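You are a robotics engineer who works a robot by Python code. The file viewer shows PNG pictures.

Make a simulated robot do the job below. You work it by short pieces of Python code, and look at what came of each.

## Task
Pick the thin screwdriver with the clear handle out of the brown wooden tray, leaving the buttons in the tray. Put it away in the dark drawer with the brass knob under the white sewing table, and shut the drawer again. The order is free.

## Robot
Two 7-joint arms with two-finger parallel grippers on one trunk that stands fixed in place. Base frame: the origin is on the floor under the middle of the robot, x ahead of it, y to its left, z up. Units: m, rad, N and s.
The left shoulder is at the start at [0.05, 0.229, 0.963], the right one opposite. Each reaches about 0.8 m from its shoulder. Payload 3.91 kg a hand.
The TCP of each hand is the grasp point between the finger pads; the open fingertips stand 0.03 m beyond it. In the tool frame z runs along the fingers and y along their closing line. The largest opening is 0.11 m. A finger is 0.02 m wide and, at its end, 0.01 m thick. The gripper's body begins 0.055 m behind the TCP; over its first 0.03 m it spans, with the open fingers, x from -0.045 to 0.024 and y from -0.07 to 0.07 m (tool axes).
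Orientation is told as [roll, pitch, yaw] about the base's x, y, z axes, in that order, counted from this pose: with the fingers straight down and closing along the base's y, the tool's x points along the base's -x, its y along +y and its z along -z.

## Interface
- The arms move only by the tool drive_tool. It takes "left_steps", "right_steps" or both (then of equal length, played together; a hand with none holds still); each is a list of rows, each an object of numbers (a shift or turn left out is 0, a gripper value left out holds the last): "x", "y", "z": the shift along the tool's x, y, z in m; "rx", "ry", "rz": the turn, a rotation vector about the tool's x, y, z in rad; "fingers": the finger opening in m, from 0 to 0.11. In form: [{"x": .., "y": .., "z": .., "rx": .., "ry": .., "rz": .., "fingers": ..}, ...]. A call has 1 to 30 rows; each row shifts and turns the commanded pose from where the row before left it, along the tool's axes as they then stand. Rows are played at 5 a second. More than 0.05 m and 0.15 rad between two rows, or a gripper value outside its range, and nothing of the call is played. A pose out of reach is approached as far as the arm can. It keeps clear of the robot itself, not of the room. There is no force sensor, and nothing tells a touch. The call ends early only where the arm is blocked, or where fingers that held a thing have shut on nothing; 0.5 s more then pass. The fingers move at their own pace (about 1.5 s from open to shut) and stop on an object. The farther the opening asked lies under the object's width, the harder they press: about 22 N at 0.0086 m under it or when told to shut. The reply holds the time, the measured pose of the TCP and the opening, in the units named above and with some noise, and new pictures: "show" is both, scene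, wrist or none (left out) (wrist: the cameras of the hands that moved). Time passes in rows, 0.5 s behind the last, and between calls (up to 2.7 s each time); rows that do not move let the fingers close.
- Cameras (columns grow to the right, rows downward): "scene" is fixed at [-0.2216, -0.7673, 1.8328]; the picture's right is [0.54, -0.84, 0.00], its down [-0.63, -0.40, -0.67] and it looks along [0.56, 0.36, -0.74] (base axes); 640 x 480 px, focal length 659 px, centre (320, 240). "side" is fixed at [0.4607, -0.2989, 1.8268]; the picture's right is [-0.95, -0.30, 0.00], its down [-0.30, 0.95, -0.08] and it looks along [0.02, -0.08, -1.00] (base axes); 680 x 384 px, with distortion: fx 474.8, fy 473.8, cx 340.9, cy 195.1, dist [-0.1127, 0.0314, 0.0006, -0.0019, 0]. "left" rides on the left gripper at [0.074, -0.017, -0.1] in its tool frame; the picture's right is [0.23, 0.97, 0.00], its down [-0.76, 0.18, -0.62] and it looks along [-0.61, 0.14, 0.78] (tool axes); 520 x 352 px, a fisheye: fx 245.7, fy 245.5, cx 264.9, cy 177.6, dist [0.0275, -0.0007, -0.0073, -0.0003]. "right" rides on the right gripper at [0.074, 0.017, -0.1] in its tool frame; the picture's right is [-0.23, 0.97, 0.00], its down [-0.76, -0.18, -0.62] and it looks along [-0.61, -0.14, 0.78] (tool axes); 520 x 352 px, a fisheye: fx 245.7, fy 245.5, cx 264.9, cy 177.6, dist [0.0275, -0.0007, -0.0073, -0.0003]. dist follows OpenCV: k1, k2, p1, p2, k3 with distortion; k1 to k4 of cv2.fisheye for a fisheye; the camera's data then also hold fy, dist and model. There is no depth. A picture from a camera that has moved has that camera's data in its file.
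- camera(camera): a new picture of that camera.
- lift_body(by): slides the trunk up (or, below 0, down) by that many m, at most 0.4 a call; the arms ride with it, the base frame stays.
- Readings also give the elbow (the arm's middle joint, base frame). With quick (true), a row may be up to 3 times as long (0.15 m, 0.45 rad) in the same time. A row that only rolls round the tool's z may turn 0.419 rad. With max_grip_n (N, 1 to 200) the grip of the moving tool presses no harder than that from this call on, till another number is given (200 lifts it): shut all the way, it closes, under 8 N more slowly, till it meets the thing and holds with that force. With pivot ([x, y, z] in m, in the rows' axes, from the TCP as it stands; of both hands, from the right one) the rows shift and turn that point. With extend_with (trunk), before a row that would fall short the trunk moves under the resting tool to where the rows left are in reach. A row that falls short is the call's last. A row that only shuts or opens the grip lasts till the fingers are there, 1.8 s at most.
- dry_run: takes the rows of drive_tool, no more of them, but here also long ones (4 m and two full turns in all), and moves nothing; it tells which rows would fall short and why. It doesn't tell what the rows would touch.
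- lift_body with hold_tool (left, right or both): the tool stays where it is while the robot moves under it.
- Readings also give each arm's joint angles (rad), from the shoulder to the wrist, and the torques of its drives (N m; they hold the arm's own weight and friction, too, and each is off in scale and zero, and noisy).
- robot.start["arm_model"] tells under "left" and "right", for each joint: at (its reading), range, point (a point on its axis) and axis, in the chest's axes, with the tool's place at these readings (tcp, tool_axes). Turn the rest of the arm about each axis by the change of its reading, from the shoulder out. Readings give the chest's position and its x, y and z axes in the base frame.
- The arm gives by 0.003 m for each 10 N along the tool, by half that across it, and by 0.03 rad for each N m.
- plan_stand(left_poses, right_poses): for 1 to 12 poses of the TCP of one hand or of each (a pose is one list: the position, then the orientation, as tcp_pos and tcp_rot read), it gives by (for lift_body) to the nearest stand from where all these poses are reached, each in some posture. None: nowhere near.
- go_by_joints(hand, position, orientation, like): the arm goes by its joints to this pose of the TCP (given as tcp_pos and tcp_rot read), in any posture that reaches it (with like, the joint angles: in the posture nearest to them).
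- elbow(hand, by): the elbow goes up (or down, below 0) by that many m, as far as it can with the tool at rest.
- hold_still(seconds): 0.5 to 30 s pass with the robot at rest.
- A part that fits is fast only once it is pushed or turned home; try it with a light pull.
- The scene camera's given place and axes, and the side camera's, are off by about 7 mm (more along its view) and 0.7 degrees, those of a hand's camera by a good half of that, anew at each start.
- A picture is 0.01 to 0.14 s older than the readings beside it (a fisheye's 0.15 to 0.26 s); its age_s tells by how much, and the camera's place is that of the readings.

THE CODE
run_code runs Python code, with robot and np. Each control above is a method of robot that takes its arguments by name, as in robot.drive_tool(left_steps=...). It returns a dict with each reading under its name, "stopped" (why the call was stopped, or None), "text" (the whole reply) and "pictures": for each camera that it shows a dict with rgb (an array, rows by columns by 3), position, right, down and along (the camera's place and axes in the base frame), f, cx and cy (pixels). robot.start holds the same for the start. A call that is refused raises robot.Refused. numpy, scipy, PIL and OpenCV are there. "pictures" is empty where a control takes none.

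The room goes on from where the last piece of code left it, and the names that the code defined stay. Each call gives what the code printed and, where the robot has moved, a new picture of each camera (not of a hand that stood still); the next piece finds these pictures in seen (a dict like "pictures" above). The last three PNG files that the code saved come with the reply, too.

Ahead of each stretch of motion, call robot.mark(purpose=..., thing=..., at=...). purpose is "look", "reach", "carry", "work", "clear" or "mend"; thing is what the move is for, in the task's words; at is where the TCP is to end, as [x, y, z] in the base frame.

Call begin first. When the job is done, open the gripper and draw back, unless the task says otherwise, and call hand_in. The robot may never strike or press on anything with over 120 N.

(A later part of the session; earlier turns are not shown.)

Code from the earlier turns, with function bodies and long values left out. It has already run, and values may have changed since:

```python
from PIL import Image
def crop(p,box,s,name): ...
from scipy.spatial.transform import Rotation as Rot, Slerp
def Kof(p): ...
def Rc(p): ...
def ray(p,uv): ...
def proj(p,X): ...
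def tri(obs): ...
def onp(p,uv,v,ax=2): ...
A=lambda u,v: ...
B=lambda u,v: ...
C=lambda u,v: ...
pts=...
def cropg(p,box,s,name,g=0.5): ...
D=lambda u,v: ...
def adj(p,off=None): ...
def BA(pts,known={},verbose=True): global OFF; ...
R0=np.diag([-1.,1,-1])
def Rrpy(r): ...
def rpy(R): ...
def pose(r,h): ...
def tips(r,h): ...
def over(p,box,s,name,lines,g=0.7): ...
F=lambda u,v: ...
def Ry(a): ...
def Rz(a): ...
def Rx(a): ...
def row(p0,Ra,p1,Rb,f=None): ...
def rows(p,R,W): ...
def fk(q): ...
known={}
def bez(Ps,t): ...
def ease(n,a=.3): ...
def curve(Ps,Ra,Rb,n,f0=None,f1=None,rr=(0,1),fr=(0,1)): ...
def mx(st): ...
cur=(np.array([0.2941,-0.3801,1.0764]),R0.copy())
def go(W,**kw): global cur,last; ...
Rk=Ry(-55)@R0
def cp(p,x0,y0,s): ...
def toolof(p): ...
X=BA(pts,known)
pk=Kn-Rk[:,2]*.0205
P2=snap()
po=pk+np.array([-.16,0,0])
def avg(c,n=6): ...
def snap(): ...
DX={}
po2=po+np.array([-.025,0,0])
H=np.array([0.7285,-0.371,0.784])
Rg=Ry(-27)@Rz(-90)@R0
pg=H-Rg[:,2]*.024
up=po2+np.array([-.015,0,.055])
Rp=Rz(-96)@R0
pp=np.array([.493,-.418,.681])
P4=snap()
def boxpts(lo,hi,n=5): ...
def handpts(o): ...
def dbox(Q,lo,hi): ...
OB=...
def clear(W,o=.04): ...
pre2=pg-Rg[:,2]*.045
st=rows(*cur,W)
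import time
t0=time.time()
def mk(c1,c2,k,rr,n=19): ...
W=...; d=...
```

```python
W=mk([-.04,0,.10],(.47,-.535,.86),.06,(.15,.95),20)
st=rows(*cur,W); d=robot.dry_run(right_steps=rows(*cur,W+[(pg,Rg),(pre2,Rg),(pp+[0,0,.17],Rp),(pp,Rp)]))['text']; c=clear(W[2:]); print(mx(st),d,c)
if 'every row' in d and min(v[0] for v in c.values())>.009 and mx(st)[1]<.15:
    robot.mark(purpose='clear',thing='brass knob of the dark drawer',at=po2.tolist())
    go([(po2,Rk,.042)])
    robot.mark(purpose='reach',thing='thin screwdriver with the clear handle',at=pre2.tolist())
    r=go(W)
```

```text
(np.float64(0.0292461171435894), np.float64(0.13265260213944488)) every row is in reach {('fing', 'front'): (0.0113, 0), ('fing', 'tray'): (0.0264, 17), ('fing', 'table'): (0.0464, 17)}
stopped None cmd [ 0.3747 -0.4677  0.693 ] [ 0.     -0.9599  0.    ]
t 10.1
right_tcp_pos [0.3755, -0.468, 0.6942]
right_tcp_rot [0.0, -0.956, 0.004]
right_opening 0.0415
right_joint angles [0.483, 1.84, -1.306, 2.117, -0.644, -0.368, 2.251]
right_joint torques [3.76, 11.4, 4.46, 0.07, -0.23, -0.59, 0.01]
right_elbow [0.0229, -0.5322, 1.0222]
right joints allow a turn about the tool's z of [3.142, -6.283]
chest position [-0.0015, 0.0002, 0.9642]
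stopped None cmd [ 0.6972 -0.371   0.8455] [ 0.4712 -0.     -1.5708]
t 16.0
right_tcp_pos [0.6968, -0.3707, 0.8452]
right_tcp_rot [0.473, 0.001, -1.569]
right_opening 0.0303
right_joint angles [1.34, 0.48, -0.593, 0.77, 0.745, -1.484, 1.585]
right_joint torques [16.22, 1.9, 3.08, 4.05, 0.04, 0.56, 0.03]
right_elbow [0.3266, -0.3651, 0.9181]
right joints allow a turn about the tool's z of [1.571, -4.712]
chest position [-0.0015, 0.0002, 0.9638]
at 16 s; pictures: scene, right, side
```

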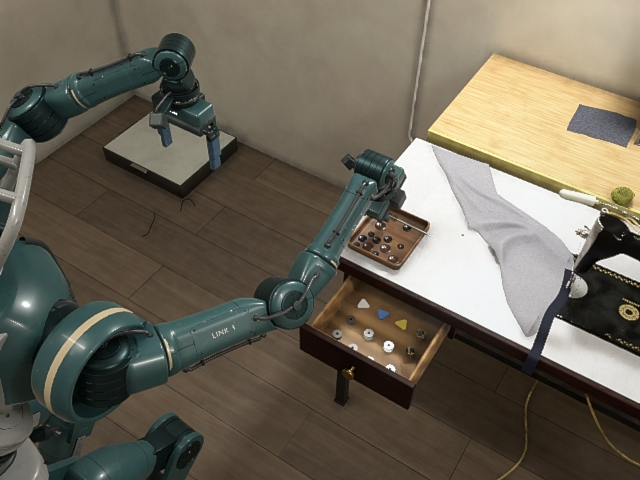

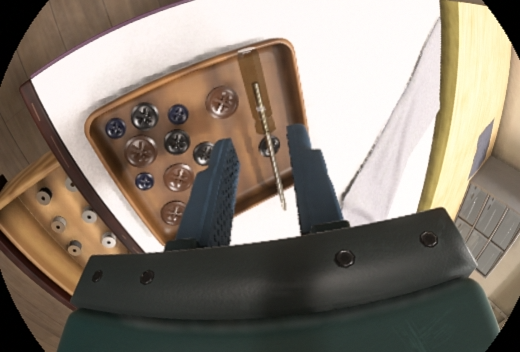

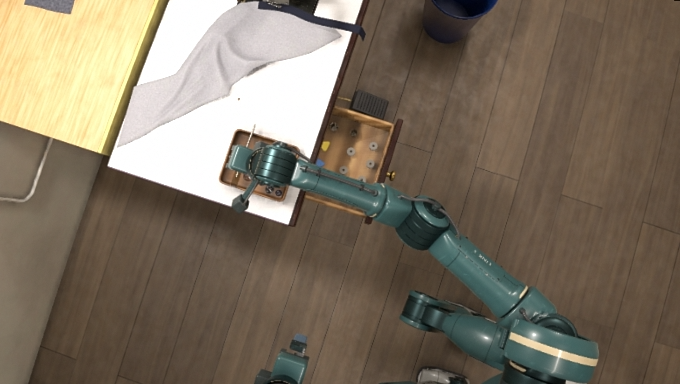

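```python
P5=snap(); r5=last
L=tips(r5,'right')+[X[k] for k in ('btn lone','btn brown','btn small','btn br2','tip','hend','shaftend','hfront','corner')]
over(P5['right'],(190,25,330,220),6,'a.png',L,.8)
over(P5['right'],(10,55,220,270),5,'b.png',L,.8)
```

```text
at 16 s; pictures: a.png, b.png
```

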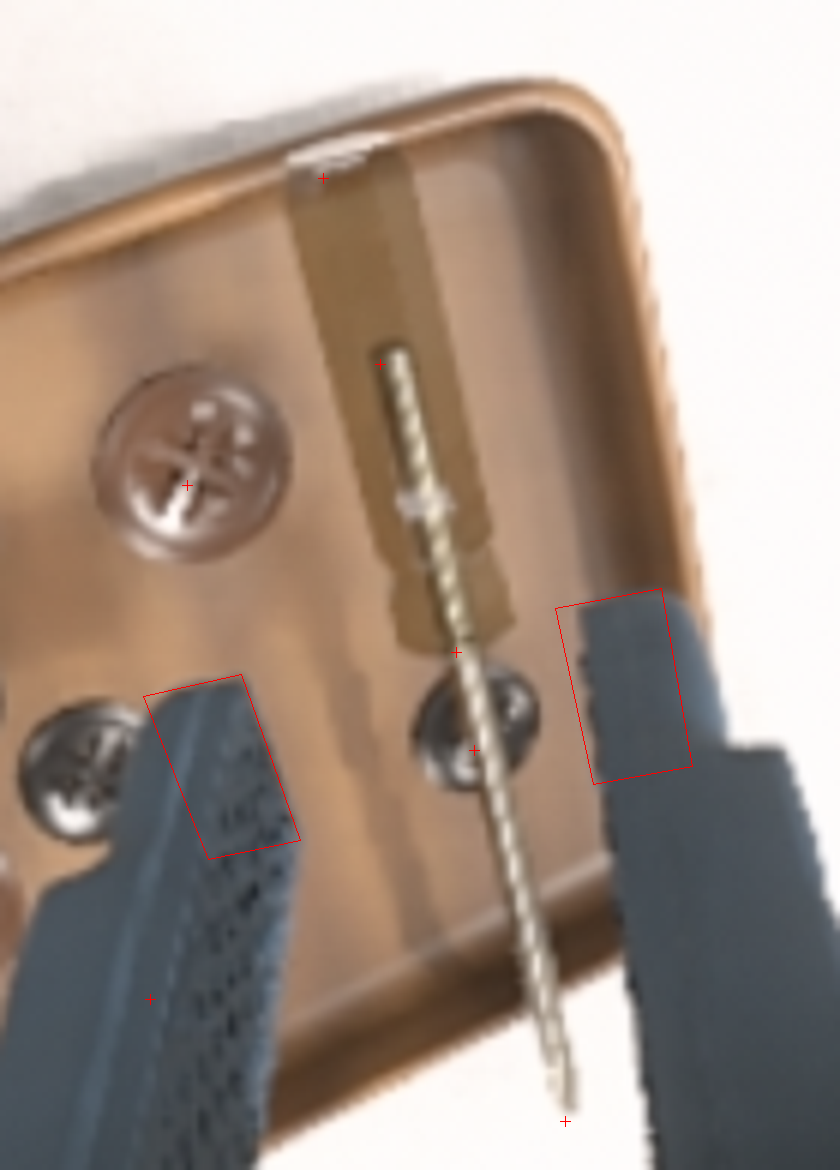

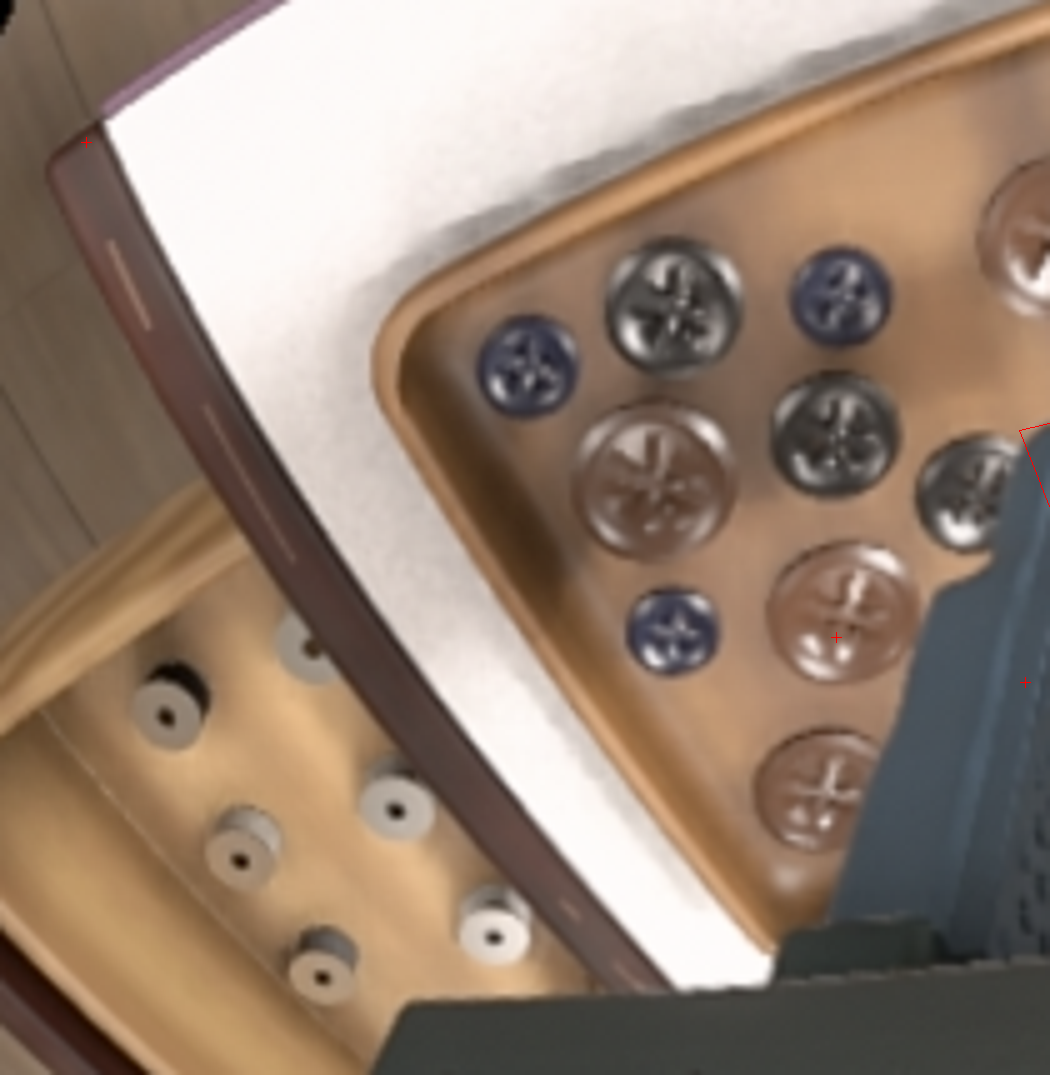

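```python
a=cp(P5['right'],190,25,6); b=cp(P5['right'],10,55,5)
p5,R5=toolof(P5['right']); print(p5,rpy(R5))
pts['btn lone'].append(a(476,727)); pts['btn brown'].append(a(190,466)); pts['btn br2'].append(b(843,614)); pts['corner'].append(b(105,121)); pts['tip'].append(a(571,1112)); pts['shaftend'].append(a(389,352))
pts['btn s2']=[A(305,320),B(370,493),C(658,426),D(499,493),b(841,298)]
pts['btn k2']=[A(333,350),B(408,453),C(618,419),D(452,462),b(834,435)]
for n,(x,y,o,sg) in {'h1':(.01,-.015,a(243,680),.001),'h2':(-.01,-.015,a(302,840),.001),'h3':(.01,.015,a(575,609),.001)}.items():
    pts[n]=[o]; known[n]=(p5+R5@np.array([x,y,.03]),sg)
X=BA(pts,known)
q=adj(P5['right']); a2=cp(q,190,25,6)
zc=X['shaftend'][2]
e=[onp(*a2(*u),zc) for u in [(288,215),(413,180),(377,560),(494,525),(338,150),(456,635),(438,555)]]
print(np.array(e),np.linalg.norm(e[0]-e[1]),np.linalg.norm(e[2]-e[3]))
print('tool frame',[R5.T@(X[k]-p5) for k in ('shaftend','tip','btn brown')])
```

```text
[ 0.6983 -0.3709  0.8452] [ 0.4737  0.0017 -1.5687]
{'scene': array([ 0.0016,  0.001 ,  0.0048,  0.0014,  0.013 , -0.0155]), 'side': array([-0.0033,  0.0005, -0.0027, -0.0008, -0.0061, -0.0031]), 'left': array([ 0.0037,  0.0041,  0.003 , -0.0008,  0.0033, -0.003 ]), 'right': array([ 0.0025, -0.0036,  0.0063, -0.0009, -0.0004, -0.0035])}
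knob [ 0.578  -0.4674  0.6808] sd [0.0012 0.0005 0.0007] [0.6 0.2 0.5 1.1 0.3]
corner [ 0.5899 -0.2777  0.7561] sd [0.0008 0.0007 0.0011] [0.4 0.3 0.4 0.4 0.2]
btn lone [ 0.7368 -0.4074  0.7642] sd [0.0008 0.0008 0.0015] [0.2 0.3 0.2 0.4 0.3]
btn brown [ 0.7093 -0.3551  0.764 ] sd [0.0007 0.0007 0.0016] [0.1 0.3 0.1 0.1 0.2]
btn small [ 0.68   -0.422   0.7648] sd [0.0012 0.0009 0.0017] [0.2 0.1 0.3 0. ]
btn br2 [ 0.6563 -0.3974  0.7639] sd [0.0006 0.0007 0.0012] [0.3 0.3 0.3 0.5 0.2]
tip [ 0.7302 -0.4703  0.7801] sd [0.0007 0.0011 0.0013] [0.2 0.4 0.6 0.2]
hend [ 0.7287 -0.3215  0.7866] sd [0.002  0.0013 0.0033] [0.5 0.5]
shaftend [ 0.7296 -0.3438  0.7864] sd [0.001  0.0008 0.0023] [0.1 0.3 0.1]
hfront [ 0.7317 -0.3834  0.7806] sd [0.0019 0.0012 0.0032] [0.5 0.5]
tray nl [ 0.6165 -0.3241  0.7735] sd [0.0017 0.001  0.0025] [0.6 0.2 0.5]
tray nr [ 0.6168 -0.4475  0.7735] sd [0.0016 0.001  0.0023] [0.2 0.7 0.4]
tray fl [ 0.7663 -0.3226  0.7767] sd [0.0021 0.0013 0.0034] [0.2 0.2]
tray fr [ 0.7664 -0.4473  0.7789] sd [0.002  0.0012 0.0033] [0.1 0.1]
far corner [ 1.0378 -0.279   0.7544] sd [0.0044 0.002  0.0053] [0.2 0.2]
dr bl [ 0.5959 -0.3382  0.6375] sd [0.0013 0.001  0.001 ] [0.6 0.2 0.4 0.2]
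dr br [ 0.5977 -0.5979  0.6373] sd [0.0014 0.0012 0.001 ] [0.2 0.2 0.3 0.1]
stem [ 0.5965 -0.4675  0.68  ] sd [0.0016 0.0011 0.0021] [0.2 0.7 0.3]
f1 [ 0.2844 -0.4355  1.0467] sd [0.0006 0.0007 0.0009] [0.1]
f2 [ 0.3038 -0.4361  1.0467] sd [0.0007 0.0007 0.0008] [0.2]
f3 [ 0.2841 -0.3241  1.0467] sd [0.0006 0.0006 0.0009] [0.2]
f4 [ 0.3038 -0.3241  1.0465] sd [0.0007 0.0006 0.0009] [0.2]
g1 [ 0.5294 -0.4926  0.7011] sd [0.001  0.0005 0.0005] [0.1]
g2 [ 0.5409 -0.4927  0.7165] sd [0.001  0.0005 0.0005] [0.1]
g3 [ 0.5295 -0.4422  0.7009] sd [0.001  0.0005 0.0005] [0.1]
g4 [ 0.5415 -0.4966  0.717 ] sd [0.0012 0.0012 0.0015] [0.3]
g5 [ 0.5417 -0.4374  0.7171] sd [0.0012 0.0011 0.0015] [0.4]
btn s2 [ 0.6765 -0.3504  0.7638] sd [0.0006 0.0006 0.0014] [0.2 0.2 0.1 0.6 0.2]
btn k2 [ 0.6675 -0.3693  0.7635] sd [0.0006 0.0007 0.0013] [0.2 0.2 0.1 0.5 0.1]
h1 [ 0.6974 -0.3613  0.8117] sd [0.0005 0.0006 0.0009] [0.2]
h2 [ 0.6977 -0.3809  0.8115] sd [0.0005 0.0007 0.0009] [0.2]
h3 [ 0.7259 -0.3612  0.8259] sd [0.0006 0.0006 0.0009] [0.2]
[[ 0.7226 -0.3256  0.7864]
 [ 0.7373 -0.3261  0.7864]
 [ 0.7217 -0.3668  0.7864]
 [ 0.737  -0.3684  0.7864]
 [ 0.7299 -0.3205  0.7864]
 [ 0.7288 -0.38    0.7864]
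 [ 0.7292 -0.3692  0.7864]] 0.014679608432299525 0.015349230845721871
tool frame [array([0.027 , 0.001 , 0.0667]), array([-0.0996, -0.0014,  0.0723]), array([ 0.0157, -0.0273,  0.0774])]
at 16 s; pictures: none, as the robot has not moved
```

```python
pg=cur[0]+Rg@np.array([.0105,.001,.044])
print(pg,robot.dry_run(right_steps=rows(*cur,[(pg,Rg)]))['text'])
robot.mark(purpose='reach',thing='thin screwdriver with the clear handle',at=pg.tolist())
r=go(curve([cur[0],pg],Rg,Rg,5,.03,.026,fr=(0,.05))+[(pg,Rg),(pg,Rg,0.0)],max_grip_n=15)
```

```text
[ 0.718  -0.3605  0.8067] every row is in reach
stopped None cmd [ 0.718  -0.3605  0.8067] [ 0.4712  0.     -1.5708]
t 18.3
right_tcp_pos [0.7195, -0.3611, 0.8076]
right_tcp_rot [0.477, 0.003, -1.568]
right_opening 0.014
right_joint angles [1.36, 0.391, -0.606, 0.567, 0.717, -1.342, 1.529]
right_joint torques [17.16, 1.27, 2.41, 4.22, 0.12, 0.51, -0.03]
right_elbow [0.3377, -0.3361, 0.9191]
right joints allow a turn about the tool's z of [1.571, -4.538]
chest position [-0.0015, 0.0002, 0.9638]
at 18 s; pictures: scene, right, side
```

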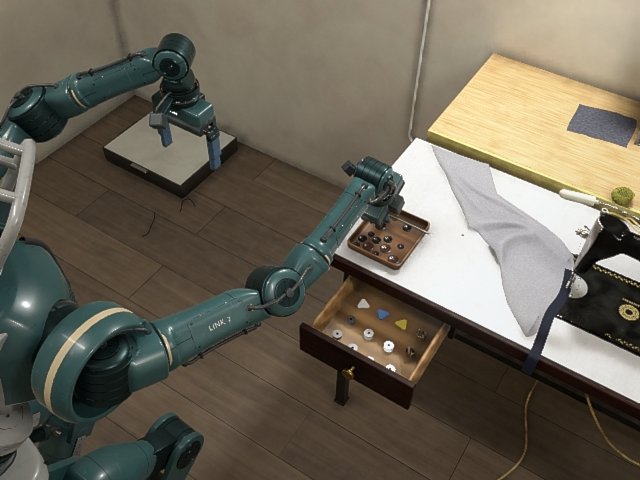

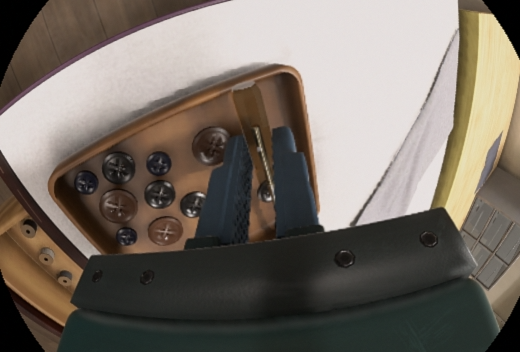

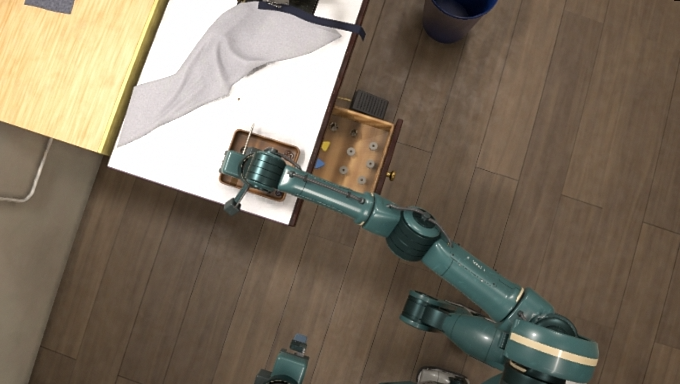

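```python
P6=snap(); r6=last
L=tips(r6,'right')+[X[k] for k in ('btn lone','btn brown','btn s2','btn k2','btn br2','tip','shaftend')]
over(P6['right'],(140,55,330,250),5,'a.png',L,.8)
DN={k:DX[k]+[-.025,0,0] for k in ('b1','b2','b3','f1','f2','th')}
over(P4['side'],(295,95,405,230),8,'b.png',list(DN.values()))
over(P4['scene'],(295,265,455,415),6,'c.png',list(DN.values()))
```

```text
at 18 s; pictures: a.png, b.png, c.png
```

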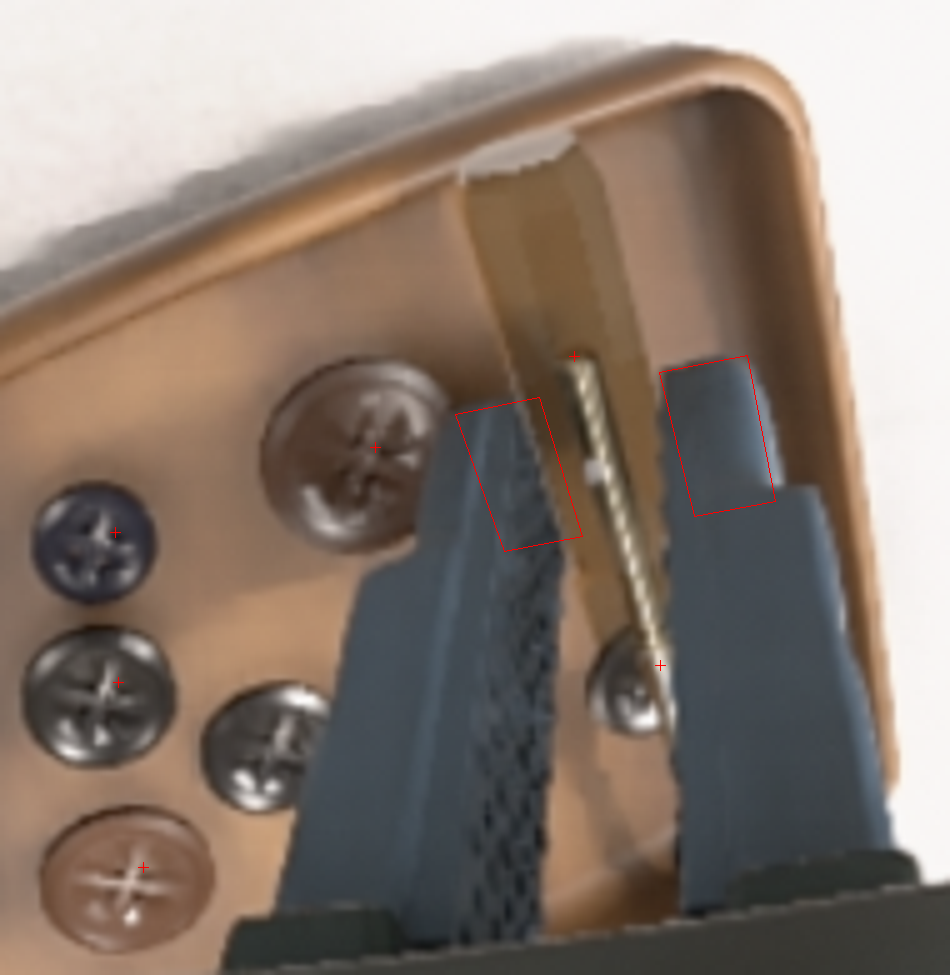

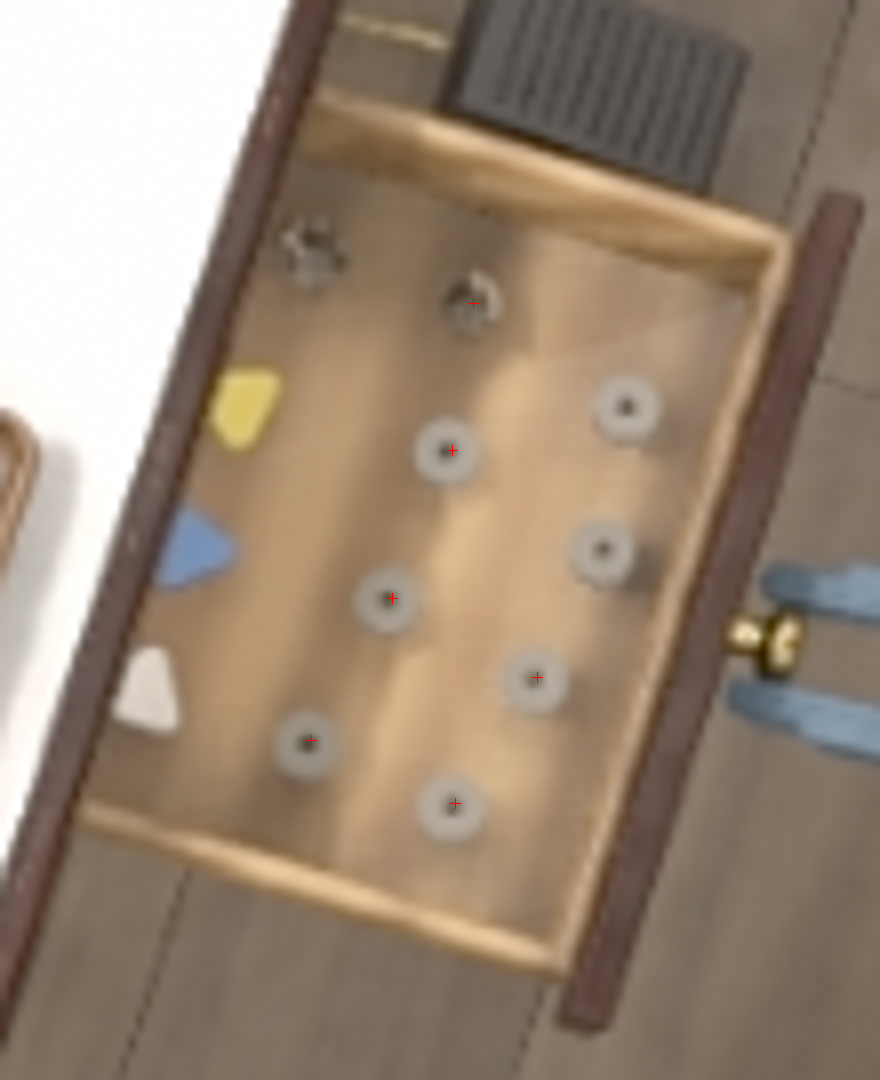

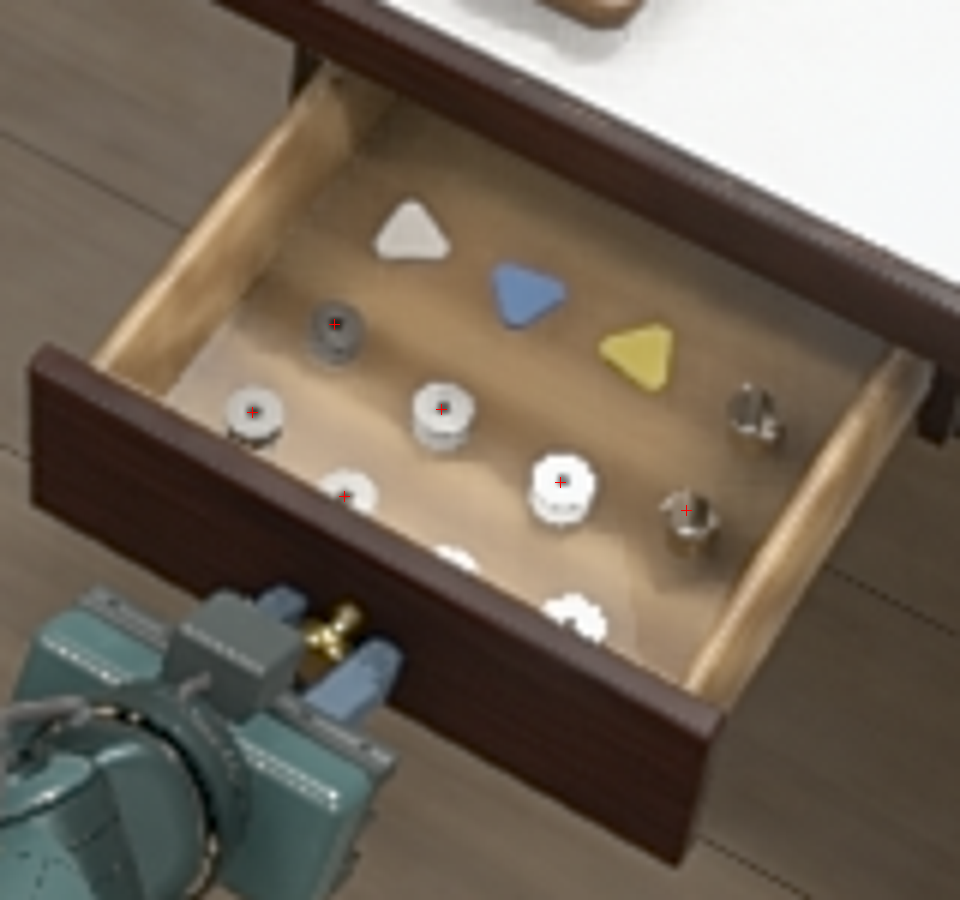

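```python
hp0=handpts
def handpts(o):
    d=hp0(max(o,.014))
    if o<.02: d['sd']=np.vstack([boxpts((-.02,-.008,.016),(.04,.008,.032)),boxpts((-.112,-.004,.022),(-.02,.004,.031))])
    return d
OB['wallR']=((.41,-.587,.64),(.6,-.575,.718))
Rp=Rz(-96)@R0; pp=np.array([.4945,-.4175,.682]); hov=pp+[0,0,.045]
W=curve([pg,pg+[-.015,0,.085],(.58,-.39,.885),hov+[-.005,0,.17],hov+[0,0,.08],hov],Rg,Rp,18,rr=(.2,.85))
st=rows(*cur,W); d=robot.dry_run(right_steps=rows(*cur,W+[(pp,Rp)]))['text']; print(mx(st),d); print(clear(W[2:],.014)); print(clear([(pp,Rp)],.022)); print(np.array([w[0] for w in W]))
c=clear(W[2:],.014)
if 'every row' in d and min(v[0] for v in c.values())>.015:
    robot.mark(purpose='carry',thing='thin screwdriver with the clear handle',at=hov.tolist()); r=go(W)
```

```text
(np.float64(0.026578686056723633), np.float64(0.05372198783531161)) every row is in reach
{('fing', 'table'): (0.0402, 0), ('fing', 'tray'): (0.0202, 0), ('sd', 'table'): (0.0425, 0), ('sd', 'tray'): (0.0225, 0), ('sd', 'wallL'): (0.0189, 15), ('fing', 'front'): (0.0376, 15), ('fing', 'wallL'): (0.0473, 15), ('sd', 'front'): (0.0478, 13), ('sd', 'wallR'): (0.0457, 15), ('body', 'table'): (0.0292, 15)}
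{('fing', 'front'): (0.0336, 0), ('fing', 'wallL'): (0.0465, 0), ('body', 'front'): (0.0121, 0), ('body', 'table'): (0.0203, 0), ('body', 'wallL'): (0.035, 0), ('cam', 'table'): (0.0304, 0), ('cam', 'wallL'): (0.049, 0)}
[[ 0.7168 -0.3606  0.8123]
 [ 0.7134 -0.3609  0.8223]
 [ 0.7056 -0.3623  0.8356]
 [ 0.6914 -0.3652  0.8499]
 [ 0.67   -0.3699  0.8623]
 [ 0.6455 -0.3758  0.8706]
 [ 0.62   -0.3821  0.875 ]
 [ 0.5943 -0.3888  0.8758]
 [ 0.5688 -0.3956  0.8727]
 [ 0.5445 -0.4023  0.8646]
 [ 0.5232 -0.4084  0.85  ]
 [ 0.5079 -0.413   0.8289]
 [ 0.4993 -0.4157  0.8039]
 [ 0.4957 -0.417   0.7791]
 [ 0.4947 -0.4174  0.7587]
 [ 0.4945 -0.4175  0.7432]
 [ 0.4945 -0.4175  0.7326]
 [ 0.4945 -0.4175  0.727 ]]
stopped None cmd [ 0.4945 -0.4175  0.727 ] [ 0.      0.     -1.6755]
t 22.5
right_tcp_pos [0.4944, -0.4174, 0.7271]
right_tcp_rot [-0.003, 0.001, -1.677]
right_opening 0.014
right_joint angles [1.004, 1.026, -0.885, 1.442, 1.265, -1.716, 1.974]
right_joint torques [12.12, 5.83, 6.34, 1.26, 0.11, -0.06, -0.02]
right_elbow [0.2035, -0.4873, 0.8808]
right joints allow a turn about the tool's z of [1.047, -4.887]
chest position [0.0004, -0.0011, 0.9625]
at 23 s; pictures: scene, right, side
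```

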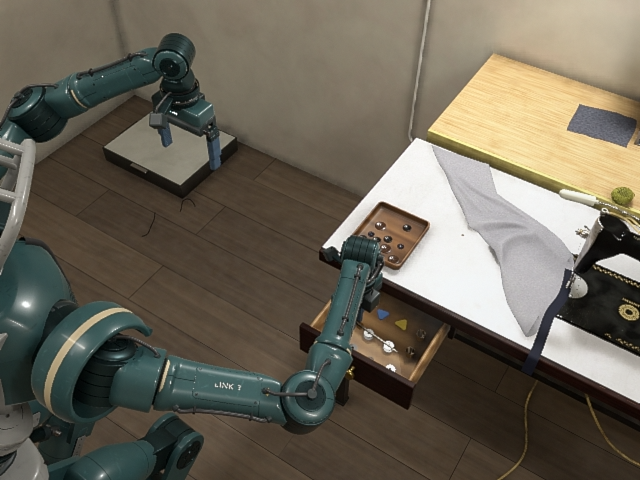

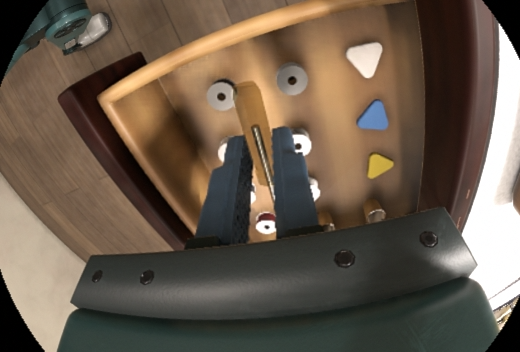

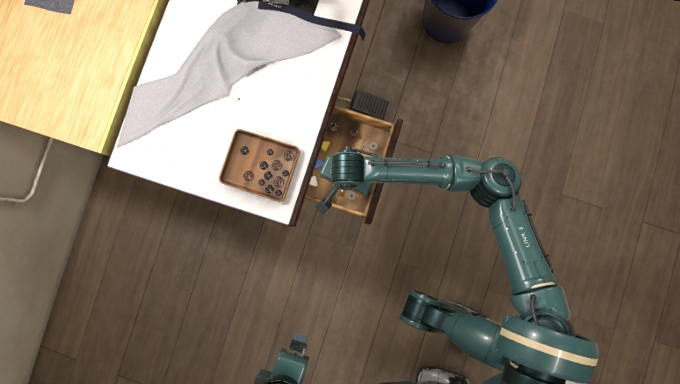

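```python
P7=snap(); r7=last
p7,R7=toolof(P7['right']); print(p7,rpy(R7))
sdl=np.array([cur[0]+cur[1]@np.array(v) for v in [(.04,0,.0225),(-.11,0,.028)]])
over(P7['right'],(160,15,430,255),4,'a.png',list(DN.values())+[sdl],.8)
over(P7['scene'],(340,290,440,390),9,'b.png',[sdl[0],sdl[1]],.8)
```

```text
[ 0.4938 -0.4175  0.7274] [-0.0031  0.0026 -1.6786]
at 23 s; pictures: a.png, b.png
```

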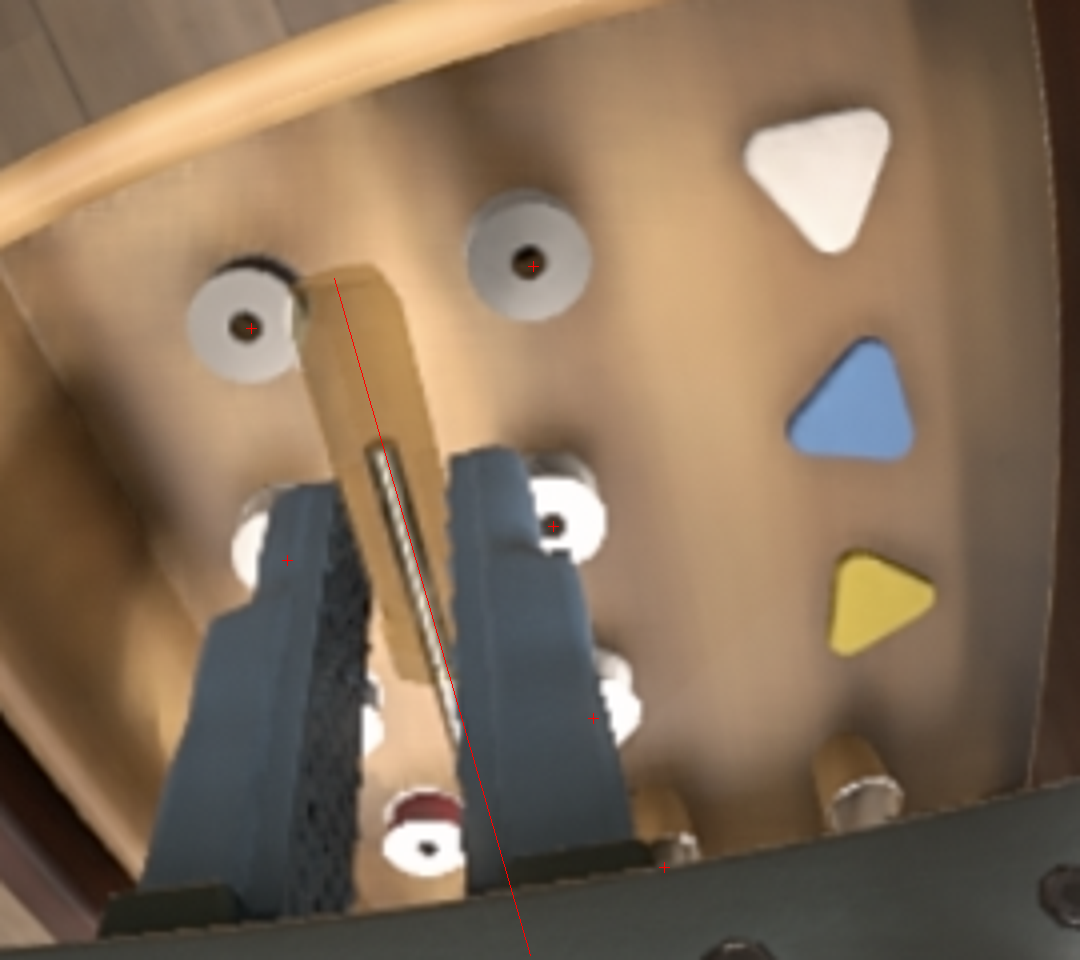

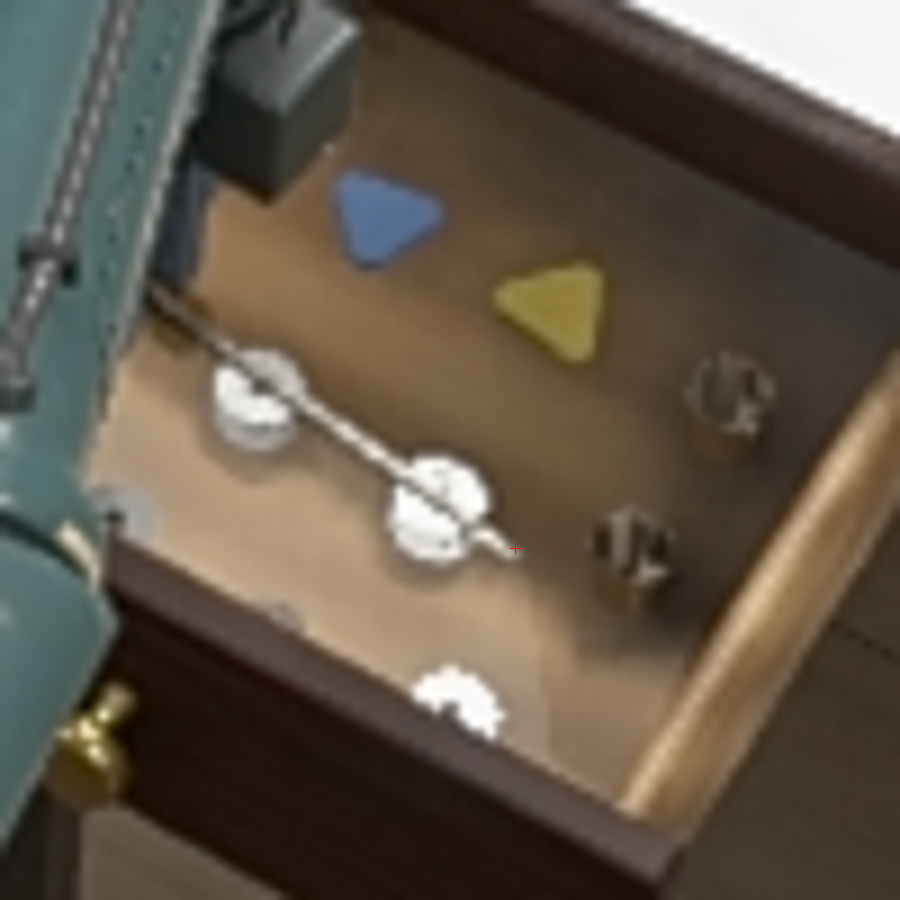

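```python
h=cp(adj(P7['right']),160,15,4); sd_=cp(adj(P4['side']),295,95,8); sc=cp(adj(P4['scene']),295,265,6); h5=cp(adj(P5['right']),10,55,5)
BB={}
for k,o in {'f1':[h(245,326),sd_(451,806),sc(254,412),h5(167,717)],'b1':[h(528,263),sd_(306,743),sc(337,324)],'b2':[h(552,525),sd_(387,600),sc(443,408),h5(396,811)],'f4':[h(428,849),sd_(627,407)],'f2':[sd_(534,680),sc(348,497),h5(241,861)],'b3':[sd_(447,452),sc(563,481),h5(494,937)],
 'white':[h(824,169),sc(411,236)],'blue':[h(858,410),sc(525,292)],'yel':[h(875,601),sc(641,355),sd_(243,402)]}.items():
    BB[k],e=tri(o); print(k,BB[k],e)
# floor: line where the front wall meets it, seen from the hand camera
xw=onp(*sd_(552,950),.715)[0]; print(xw,onp(*h(60,365),xw,0),onp(*h5(105,790),xw,0))
print('f4 bottom rim', onp(*h(420,787),BB['f4'][1]+.0103,1))
for dx in (-.001,0,.001,.002):
  for dy in (-.001,0,.001):
    c0=pp+[dx,dy,0]; o=[]
    for k in ('f1','f2','b1','b2','b3','f4'):
        v=Rp.T@(BB[k]-c0); v=np.array([[v[0],v[1],0]])
        o.append(min(dbox(v,(-.01,-.0215,-1),(.01,.0215,1)),dbox(v,(-.021,-.008,-1),(.04,.008,1)),dbox(v,(-.112,-.003,-1),(0,.003,1)))-.0105)
    print(dx,dy,np.array(o))
```

```text
f1 [ 0.4745 -0.3916  0.6595] [0.0019 0.0008 0.0009 0.0011]
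b1 [ 0.5227 -0.3967  0.6604] [0.0012 0.0011 0.001 ]
b2 [ 0.5129 -0.4469  0.6598] [0.0013 0.0007 0.0005 0.0008]
f4 [ 0.4599 -0.5263  0.6626] [0.0002 0.0002]
f2 [ 0.4629 -0.4371  0.6589] [0.0012 0.001  0.0002]
b3 [ 0.5099 -0.4968  0.6593] [0.0008 0.0005 0.0003]
white [ 0.5776 -0.3968  0.6509] [0.0006 0.0006]
blue [ 0.5769 -0.4449  0.6531] [0.0009 0.0009]
yel [ 0.5761 -0.4932  0.653 ] [0.0004 0.0006 0.0007]
0.4331887066987474 [ 0.4332 -0.3876  0.6505] [ 0.4332 -0.4032  0.6472]
f4 bottom rim [ 0.4611 -0.516   0.6509]
-0.001 -0.001 [0.0032 0.0031 0.0051 0.0047 0.011  0.0087]
-0.001 0 [0.0031 0.0039 0.0042 0.0051 0.0111 0.0085]
-0.001 0.001 [0.0023 0.0047 0.0033 0.0056 0.0112 0.0085]
0 -0.001 [0.0042 0.0037 0.0047 0.0038 0.01   0.0096]
0 0 [0.0032 0.0045 0.0038 0.0043 0.0101 0.0095]
0 0.001 [0.0022 0.0053 0.0029 0.0048 0.0102 0.0095]
0.001 -0.001 [0.0042 0.0044 0.0044 0.0029 0.009  0.0106]
0.001 0 [0.0032 0.0051 0.0034 0.0034 0.0091 0.0105]
0.001 0.001 [0.0022 0.0059 0.0025 0.004  0.0092 0.0105]
0.002 -0.001 [0.0043 0.0051 0.0041 0.002  0.008  0.0116]
0.002 0 [0.0033 0.0058 0.0031 0.0026 0.0081 0.0115]
0.002 0.001 [0.0023 0.0065 0.0022 0.0032 0.0083 0.0114]
at 23 s; pictures: none, as the robot has not moved
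```

```python
pp=np.array([.4948,-.4182,.6815])
robot.mark(purpose='carry',thing='thin screwdriver with the clear handle',at=pp.tolist())
r=go(curve([cur[0],pp],Rp,Rp,6))
if r['stopped'] is None:
    robot.mark(purpose='clear',thing='thin screwdriver with the clear handle',at=pp.tolist())
    r=go([(pp,Rp,.023)])
```

```text
stopped None cmd [ 0.4948 -0.4182  0.6815] [ 0.      0.     -1.6755]
t 24.0
right_tcp_pos [0.4935, -0.4192, 0.6825]
right_tcp_rot [-0.001, -0.001, -1.679]
right_opening 0.014
right_joint angles [0.929, 1.004, -0.901, 1.4, 1.229, -1.618, 1.955]
right_joint torques [10.9, 5.29, 5.49, 0.76, -0.03, 0.21, -0.1]
right_elbow [0.2028, -0.4817, 0.8642]
right joints allow a turn about the tool's z of [1.047, -4.887]
chest position [0.0003, -0.001, 0.9626]
stopped None cmd [ 0.4948 -0.4182  0.6815] [ 0.      0.     -1.6755]
t 24.6
right_tcp_pos [0.4957, -0.4184, 0.6811]
right_tcp_rot [-0.001, -0.002, -1.679]
right_opening 0.0225
right_joint angles [0.929, 1.002, -0.902, 1.4, 1.229, -1.616, 1.955]
right_joint torques [11.2, 6.11, 6.13, 1.32, 0.13, 0.06, -0.06]
right_elbow [0.2028, -0.4817, 0.8642]
right joints allow a turn about the tool's z of [1.047, -4.887]
chest position [0.0004, -0.0011, 0.9625]
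at 25 s; pictures: scene, right, side
```

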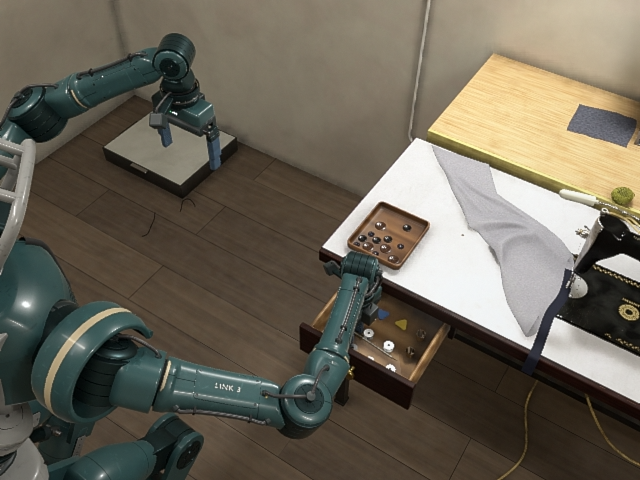

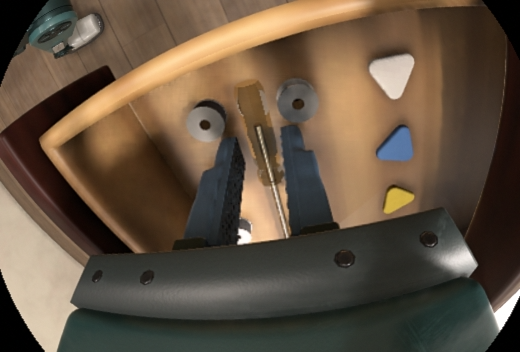

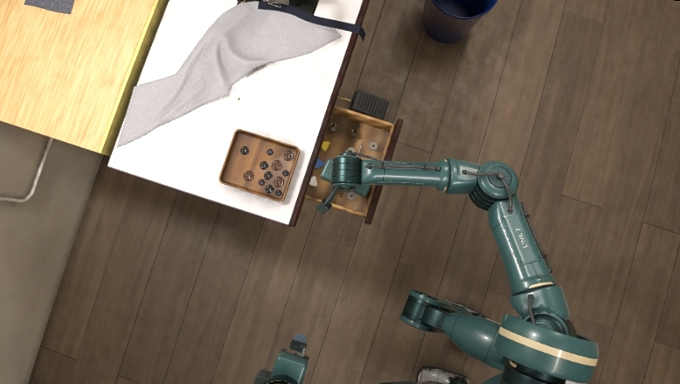

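```python
OB['knob']=((.384,-.4812,.667),(.41,-.4535,.695))
pk2=po2+[.0005,.0005,0]; pend=pk+[.002,.0005,0]
best=[]
for zz in (.84,.86):
  for rr in ((.2,.85),(.25,.88)):
    W=curve([pp,pp+[0,0,.13],(.49,-.42,zz+.02),(.37,-.467,zz),pk2+[-.085,0,.075],pk2-Rk[:,2]*.04,pk2],Rp,Rk,25,.023,.046,rr=rr,fr=(.2,.6))
    st=rows(*cur,W); d=robot.dry_run(right_steps=rows(*cur,W+[(pend,Rk),(pend-Rk[:,2]*.12,Rk)]))['text']; print(zz,rr,mx(st),d); print(clear(W))
print(np.array([w[0] for w in W]))
```

```text
0.84 (0.2, 0.85) (np.float64(0.01909644540997149), np.float64(0.14996044421901414)) every row is in reach
{('fing', 'front'): (0.0045, 24), ('fing', 'wallL'): (0.0472, 2), ('body', 'front'): (0.0152, 0), ('body', 'table'): (0.02, 0), ('body', 'wallL'): (0.0373, 0), ('cam', 'table'): (0.0308, 0), ('fing', 'knob'): (0.0035, 24)}
0.84 (0.25, 0.88) (np.float64(0.019096445409971487), np.float64(0.15472109324184014)) every row is in reach
{('fing', 'front'): (0.0045, 24), ('fing', 'wallL'): (0.0472, 2), ('body', 'front'): (0.0152, 0), ('body', 'table'): (0.02, 0), ('body', 'wallL'): (0.0373, 0), ('cam', 'table'): (0.0308, 0), ('fing', 'knob'): (0.0035, 24)}
0.86 (0.2, 0.85) (np.float64(0.02006766524091732), np.float64(0.14996044421901414)) every row is in reach
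{('fing', 'front'): (0.0045, 24), ('fing', 'wallL'): (0.0472, 1), ('body', 'front'): (0.0154, 0), ('body', 'table'): (0.02, 0), ('body', 'wallL'): (0.0374, 0), ('cam', 'table'): (0.0309, 0), ('fing', 'knob'): (0.0035, 24)}
0.86 (0.25, 0.88) (np.float64(0.020067665240917316), np.float64(0.15472109324184014)) every row is in reach
{('fing', 'front'): (0.0045, 24), ('fing', 'wallL'): (0.0472, 1), ('body', 'front'): (0.0154, 0), ('body', 'table'): (0.02, 0), ('body', 'wallL'): (0.0374, 0), ('cam', 'table'): (0.0309, 0), ('fing', 'knob'): (0.0035, 24)}
[[ 0.4948 -0.4182  0.6853]
 [ 0.4948 -0.4182  0.6917]
 [ 0.4947 -0.4182  0.7008]
 [ 0.4945 -0.4183  0.7126]
 [ 0.494  -0.4185  0.7271]
 [ 0.4928 -0.4189  0.7442]
 [ 0.4903 -0.4199  0.7636]
 [ 0.4857 -0.4215  0.7831]
 [ 0.4779 -0.4242  0.8014]
 [ 0.4659 -0.4282  0.8168]
 [ 0.4495 -0.4334  0.8269]
 [ 0.4306 -0.4392  0.8303]
 [ 0.4115 -0.4448  0.8279]
 [ 0.3934 -0.4499  0.8211]
 [ 0.3768 -0.4545  0.8108]
 [ 0.3624 -0.4585  0.7974]
 [ 0.3509 -0.4618  0.7813]
 [ 0.3436 -0.4644  0.7629]
 [ 0.3421 -0.466   0.7435]
 [ 0.346  -0.4668  0.7269]
 [ 0.3529 -0.4671  0.7143]
 [ 0.3605 -0.4672  0.7053]
 [ 0.3671 -0.4672  0.6991]
 [ 0.3722 -0.4672  0.6951]
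 [ 0.3752 -0.4672  0.693 ]]
at 25 s; pictures: scene, side
```

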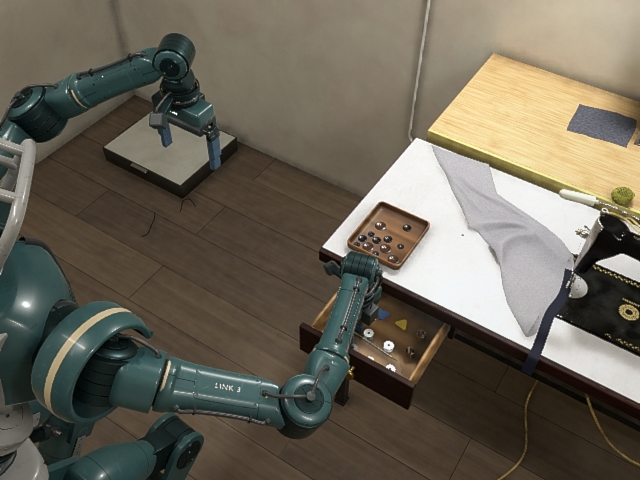

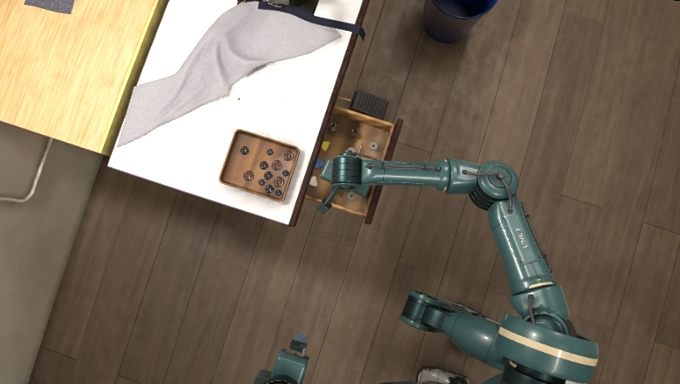

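```python
W=curve([pp,pp+[0,0,.13],(.49,-.42,.86),(.37,-.467,.84),pk2+[-.09,0,.075],pk2-Rk[:,2]*.045,pk2],Rp,Rk,25,.023,.046,rr=(.17,.85),fr=(.2,.6))
st=rows(*cur,W); d=robot.dry_run(right_steps=rows(*cur,W+[(pend,Rk),(pend-Rk[:,2]*.12,Rk)]))['text']; print(mx(st),d); c=clear(W[:20]); print(c)
if 'every row' in d and mx(st)[1]<.15 and min(v[0] for v in c.values())>.014:
    robot.mark(purpose='reach',thing='brass knob of the dark drawer',at=pk2.tolist()); r=go(W)
    P8=snap(); cropg(P8['side'],(295,95,405,230),7,'a.png',.7)
```

```text
(np.float64(0.019317292012893037), np.float64(0.14334454226817542)) every row is in reach
{('fing', 'front'): (0.0327, 4), ('fing', 'wallL'): (0.0472, 1), ('body', 'front'): (0.0152, 0), ('body', 'table'): (0.02, 0), ('body', 'wallL'): (0.0373, 0), ('cam', 'table'): (0.0308, 0), ('fing', 'knob'): (0.0206, 19)}
stopped None cmd [ 0.3752 -0.4672  0.693 ] [ 0.     -0.9599 -0.    ]
t 29.9
right_tcp_pos [0.3744, -0.466, 0.6938]
right_tcp_rot [-0.001, -0.956, -0.001]
right_opening 0.0451
right_joint angles [1.4, 1.866, -2.039, 2.121, -0.021, -0.286, 1.461]
right_joint torques [2.46, 2.29, 5.84, 0.75, -0.07, 0.11, -0.08]
right_elbow [-0.0246, -0.5306, 0.9679]
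right joints allow a turn about the tool's z of [3.142, -6.283]
chest position [0.0008, -0.0003, 0.9656]
at 30 s; pictures: scene, right, side, a.png
```

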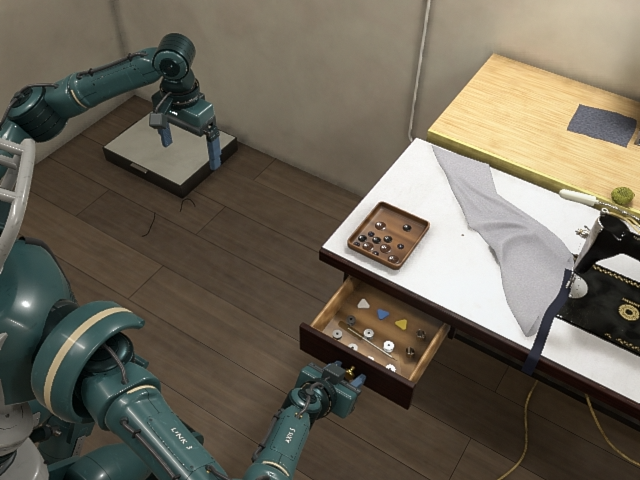

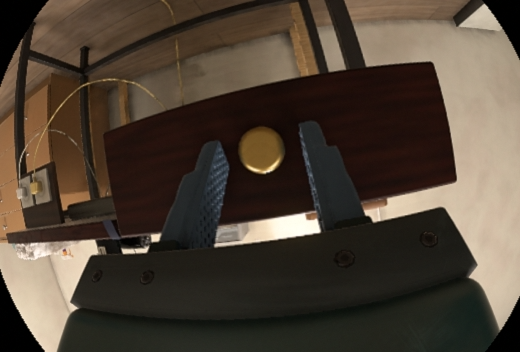

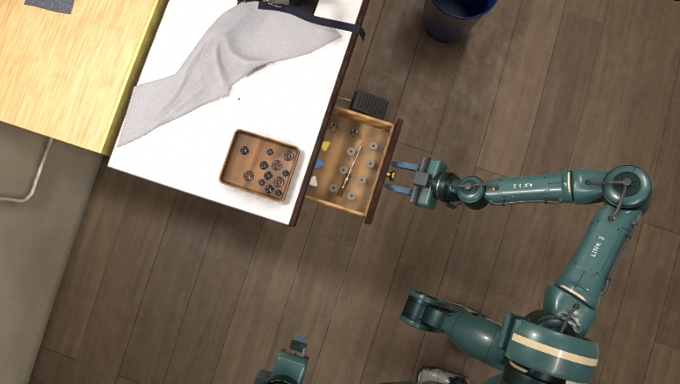

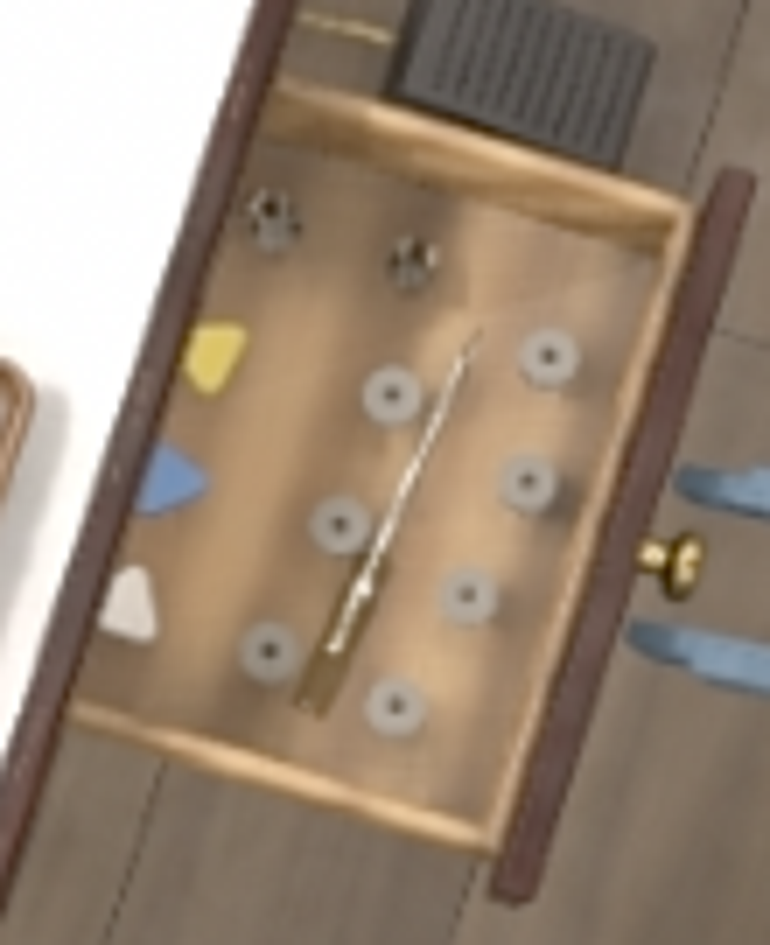

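```python
pend=np.array([pk[0]+.002,pk2[1],pk2[2]])
W=[(pk2,Rk,0.0)]+curve([pk2,pend],Rk,Rk,15)
d=robot.dry_run(right_steps=rows(*cur,W))['text']; print(d)
if 'every row' in d:
    robot.mark(purpose='work',thing='dark drawer with the brass knob (push shut)',at=pend.tolist()); r=go(W,max_grip_n=22)
    P9=snap()
    im=np.vstack([(255*(np.asarray(p['right']['rgb'])/255.)**.6).astype(np.uint8)[40:260] for p in (P2,P9)])
    Image.fromarray(im).resize((1040,880),Image.BICUBIC).save('a.png')
    im=np.hstack([(255*(np.asarray(p['scene']['rgb'])/255.)**.5).astype(np.uint8)[265:355,335:465] for p in (P2,P9)])
    Image.fromarray(im).resize((1300,450),Image.BICUBIC).save('b.png')
```

```text
every row is in reach
stopped None cmd [ 0.5617 -0.4672  0.693 ] [ 0.     -0.9599  0.    ]
t 33.9
right_tcp_pos [0.5603, -0.466, 0.6937]
right_tcp_rot [0.006, -0.952, -0.003]
right_opening 0.0256
right_joint angles [1.421, 1.314, -1.904, 1.585, 0.541, -0.279, 1.134]
right_joint torques [10.96, 0.63, 7.38, -2.4, -0.26, 0.11, -0.09]
right_elbow [0.1456, -0.5201, 0.9423]
right joints allow a turn about the tool's z of [5.411, -4.887]
chest position [0.0003, -0.0002, 0.9656]
at 34 s; pictures: scene, right, side, a.png, b.png
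```

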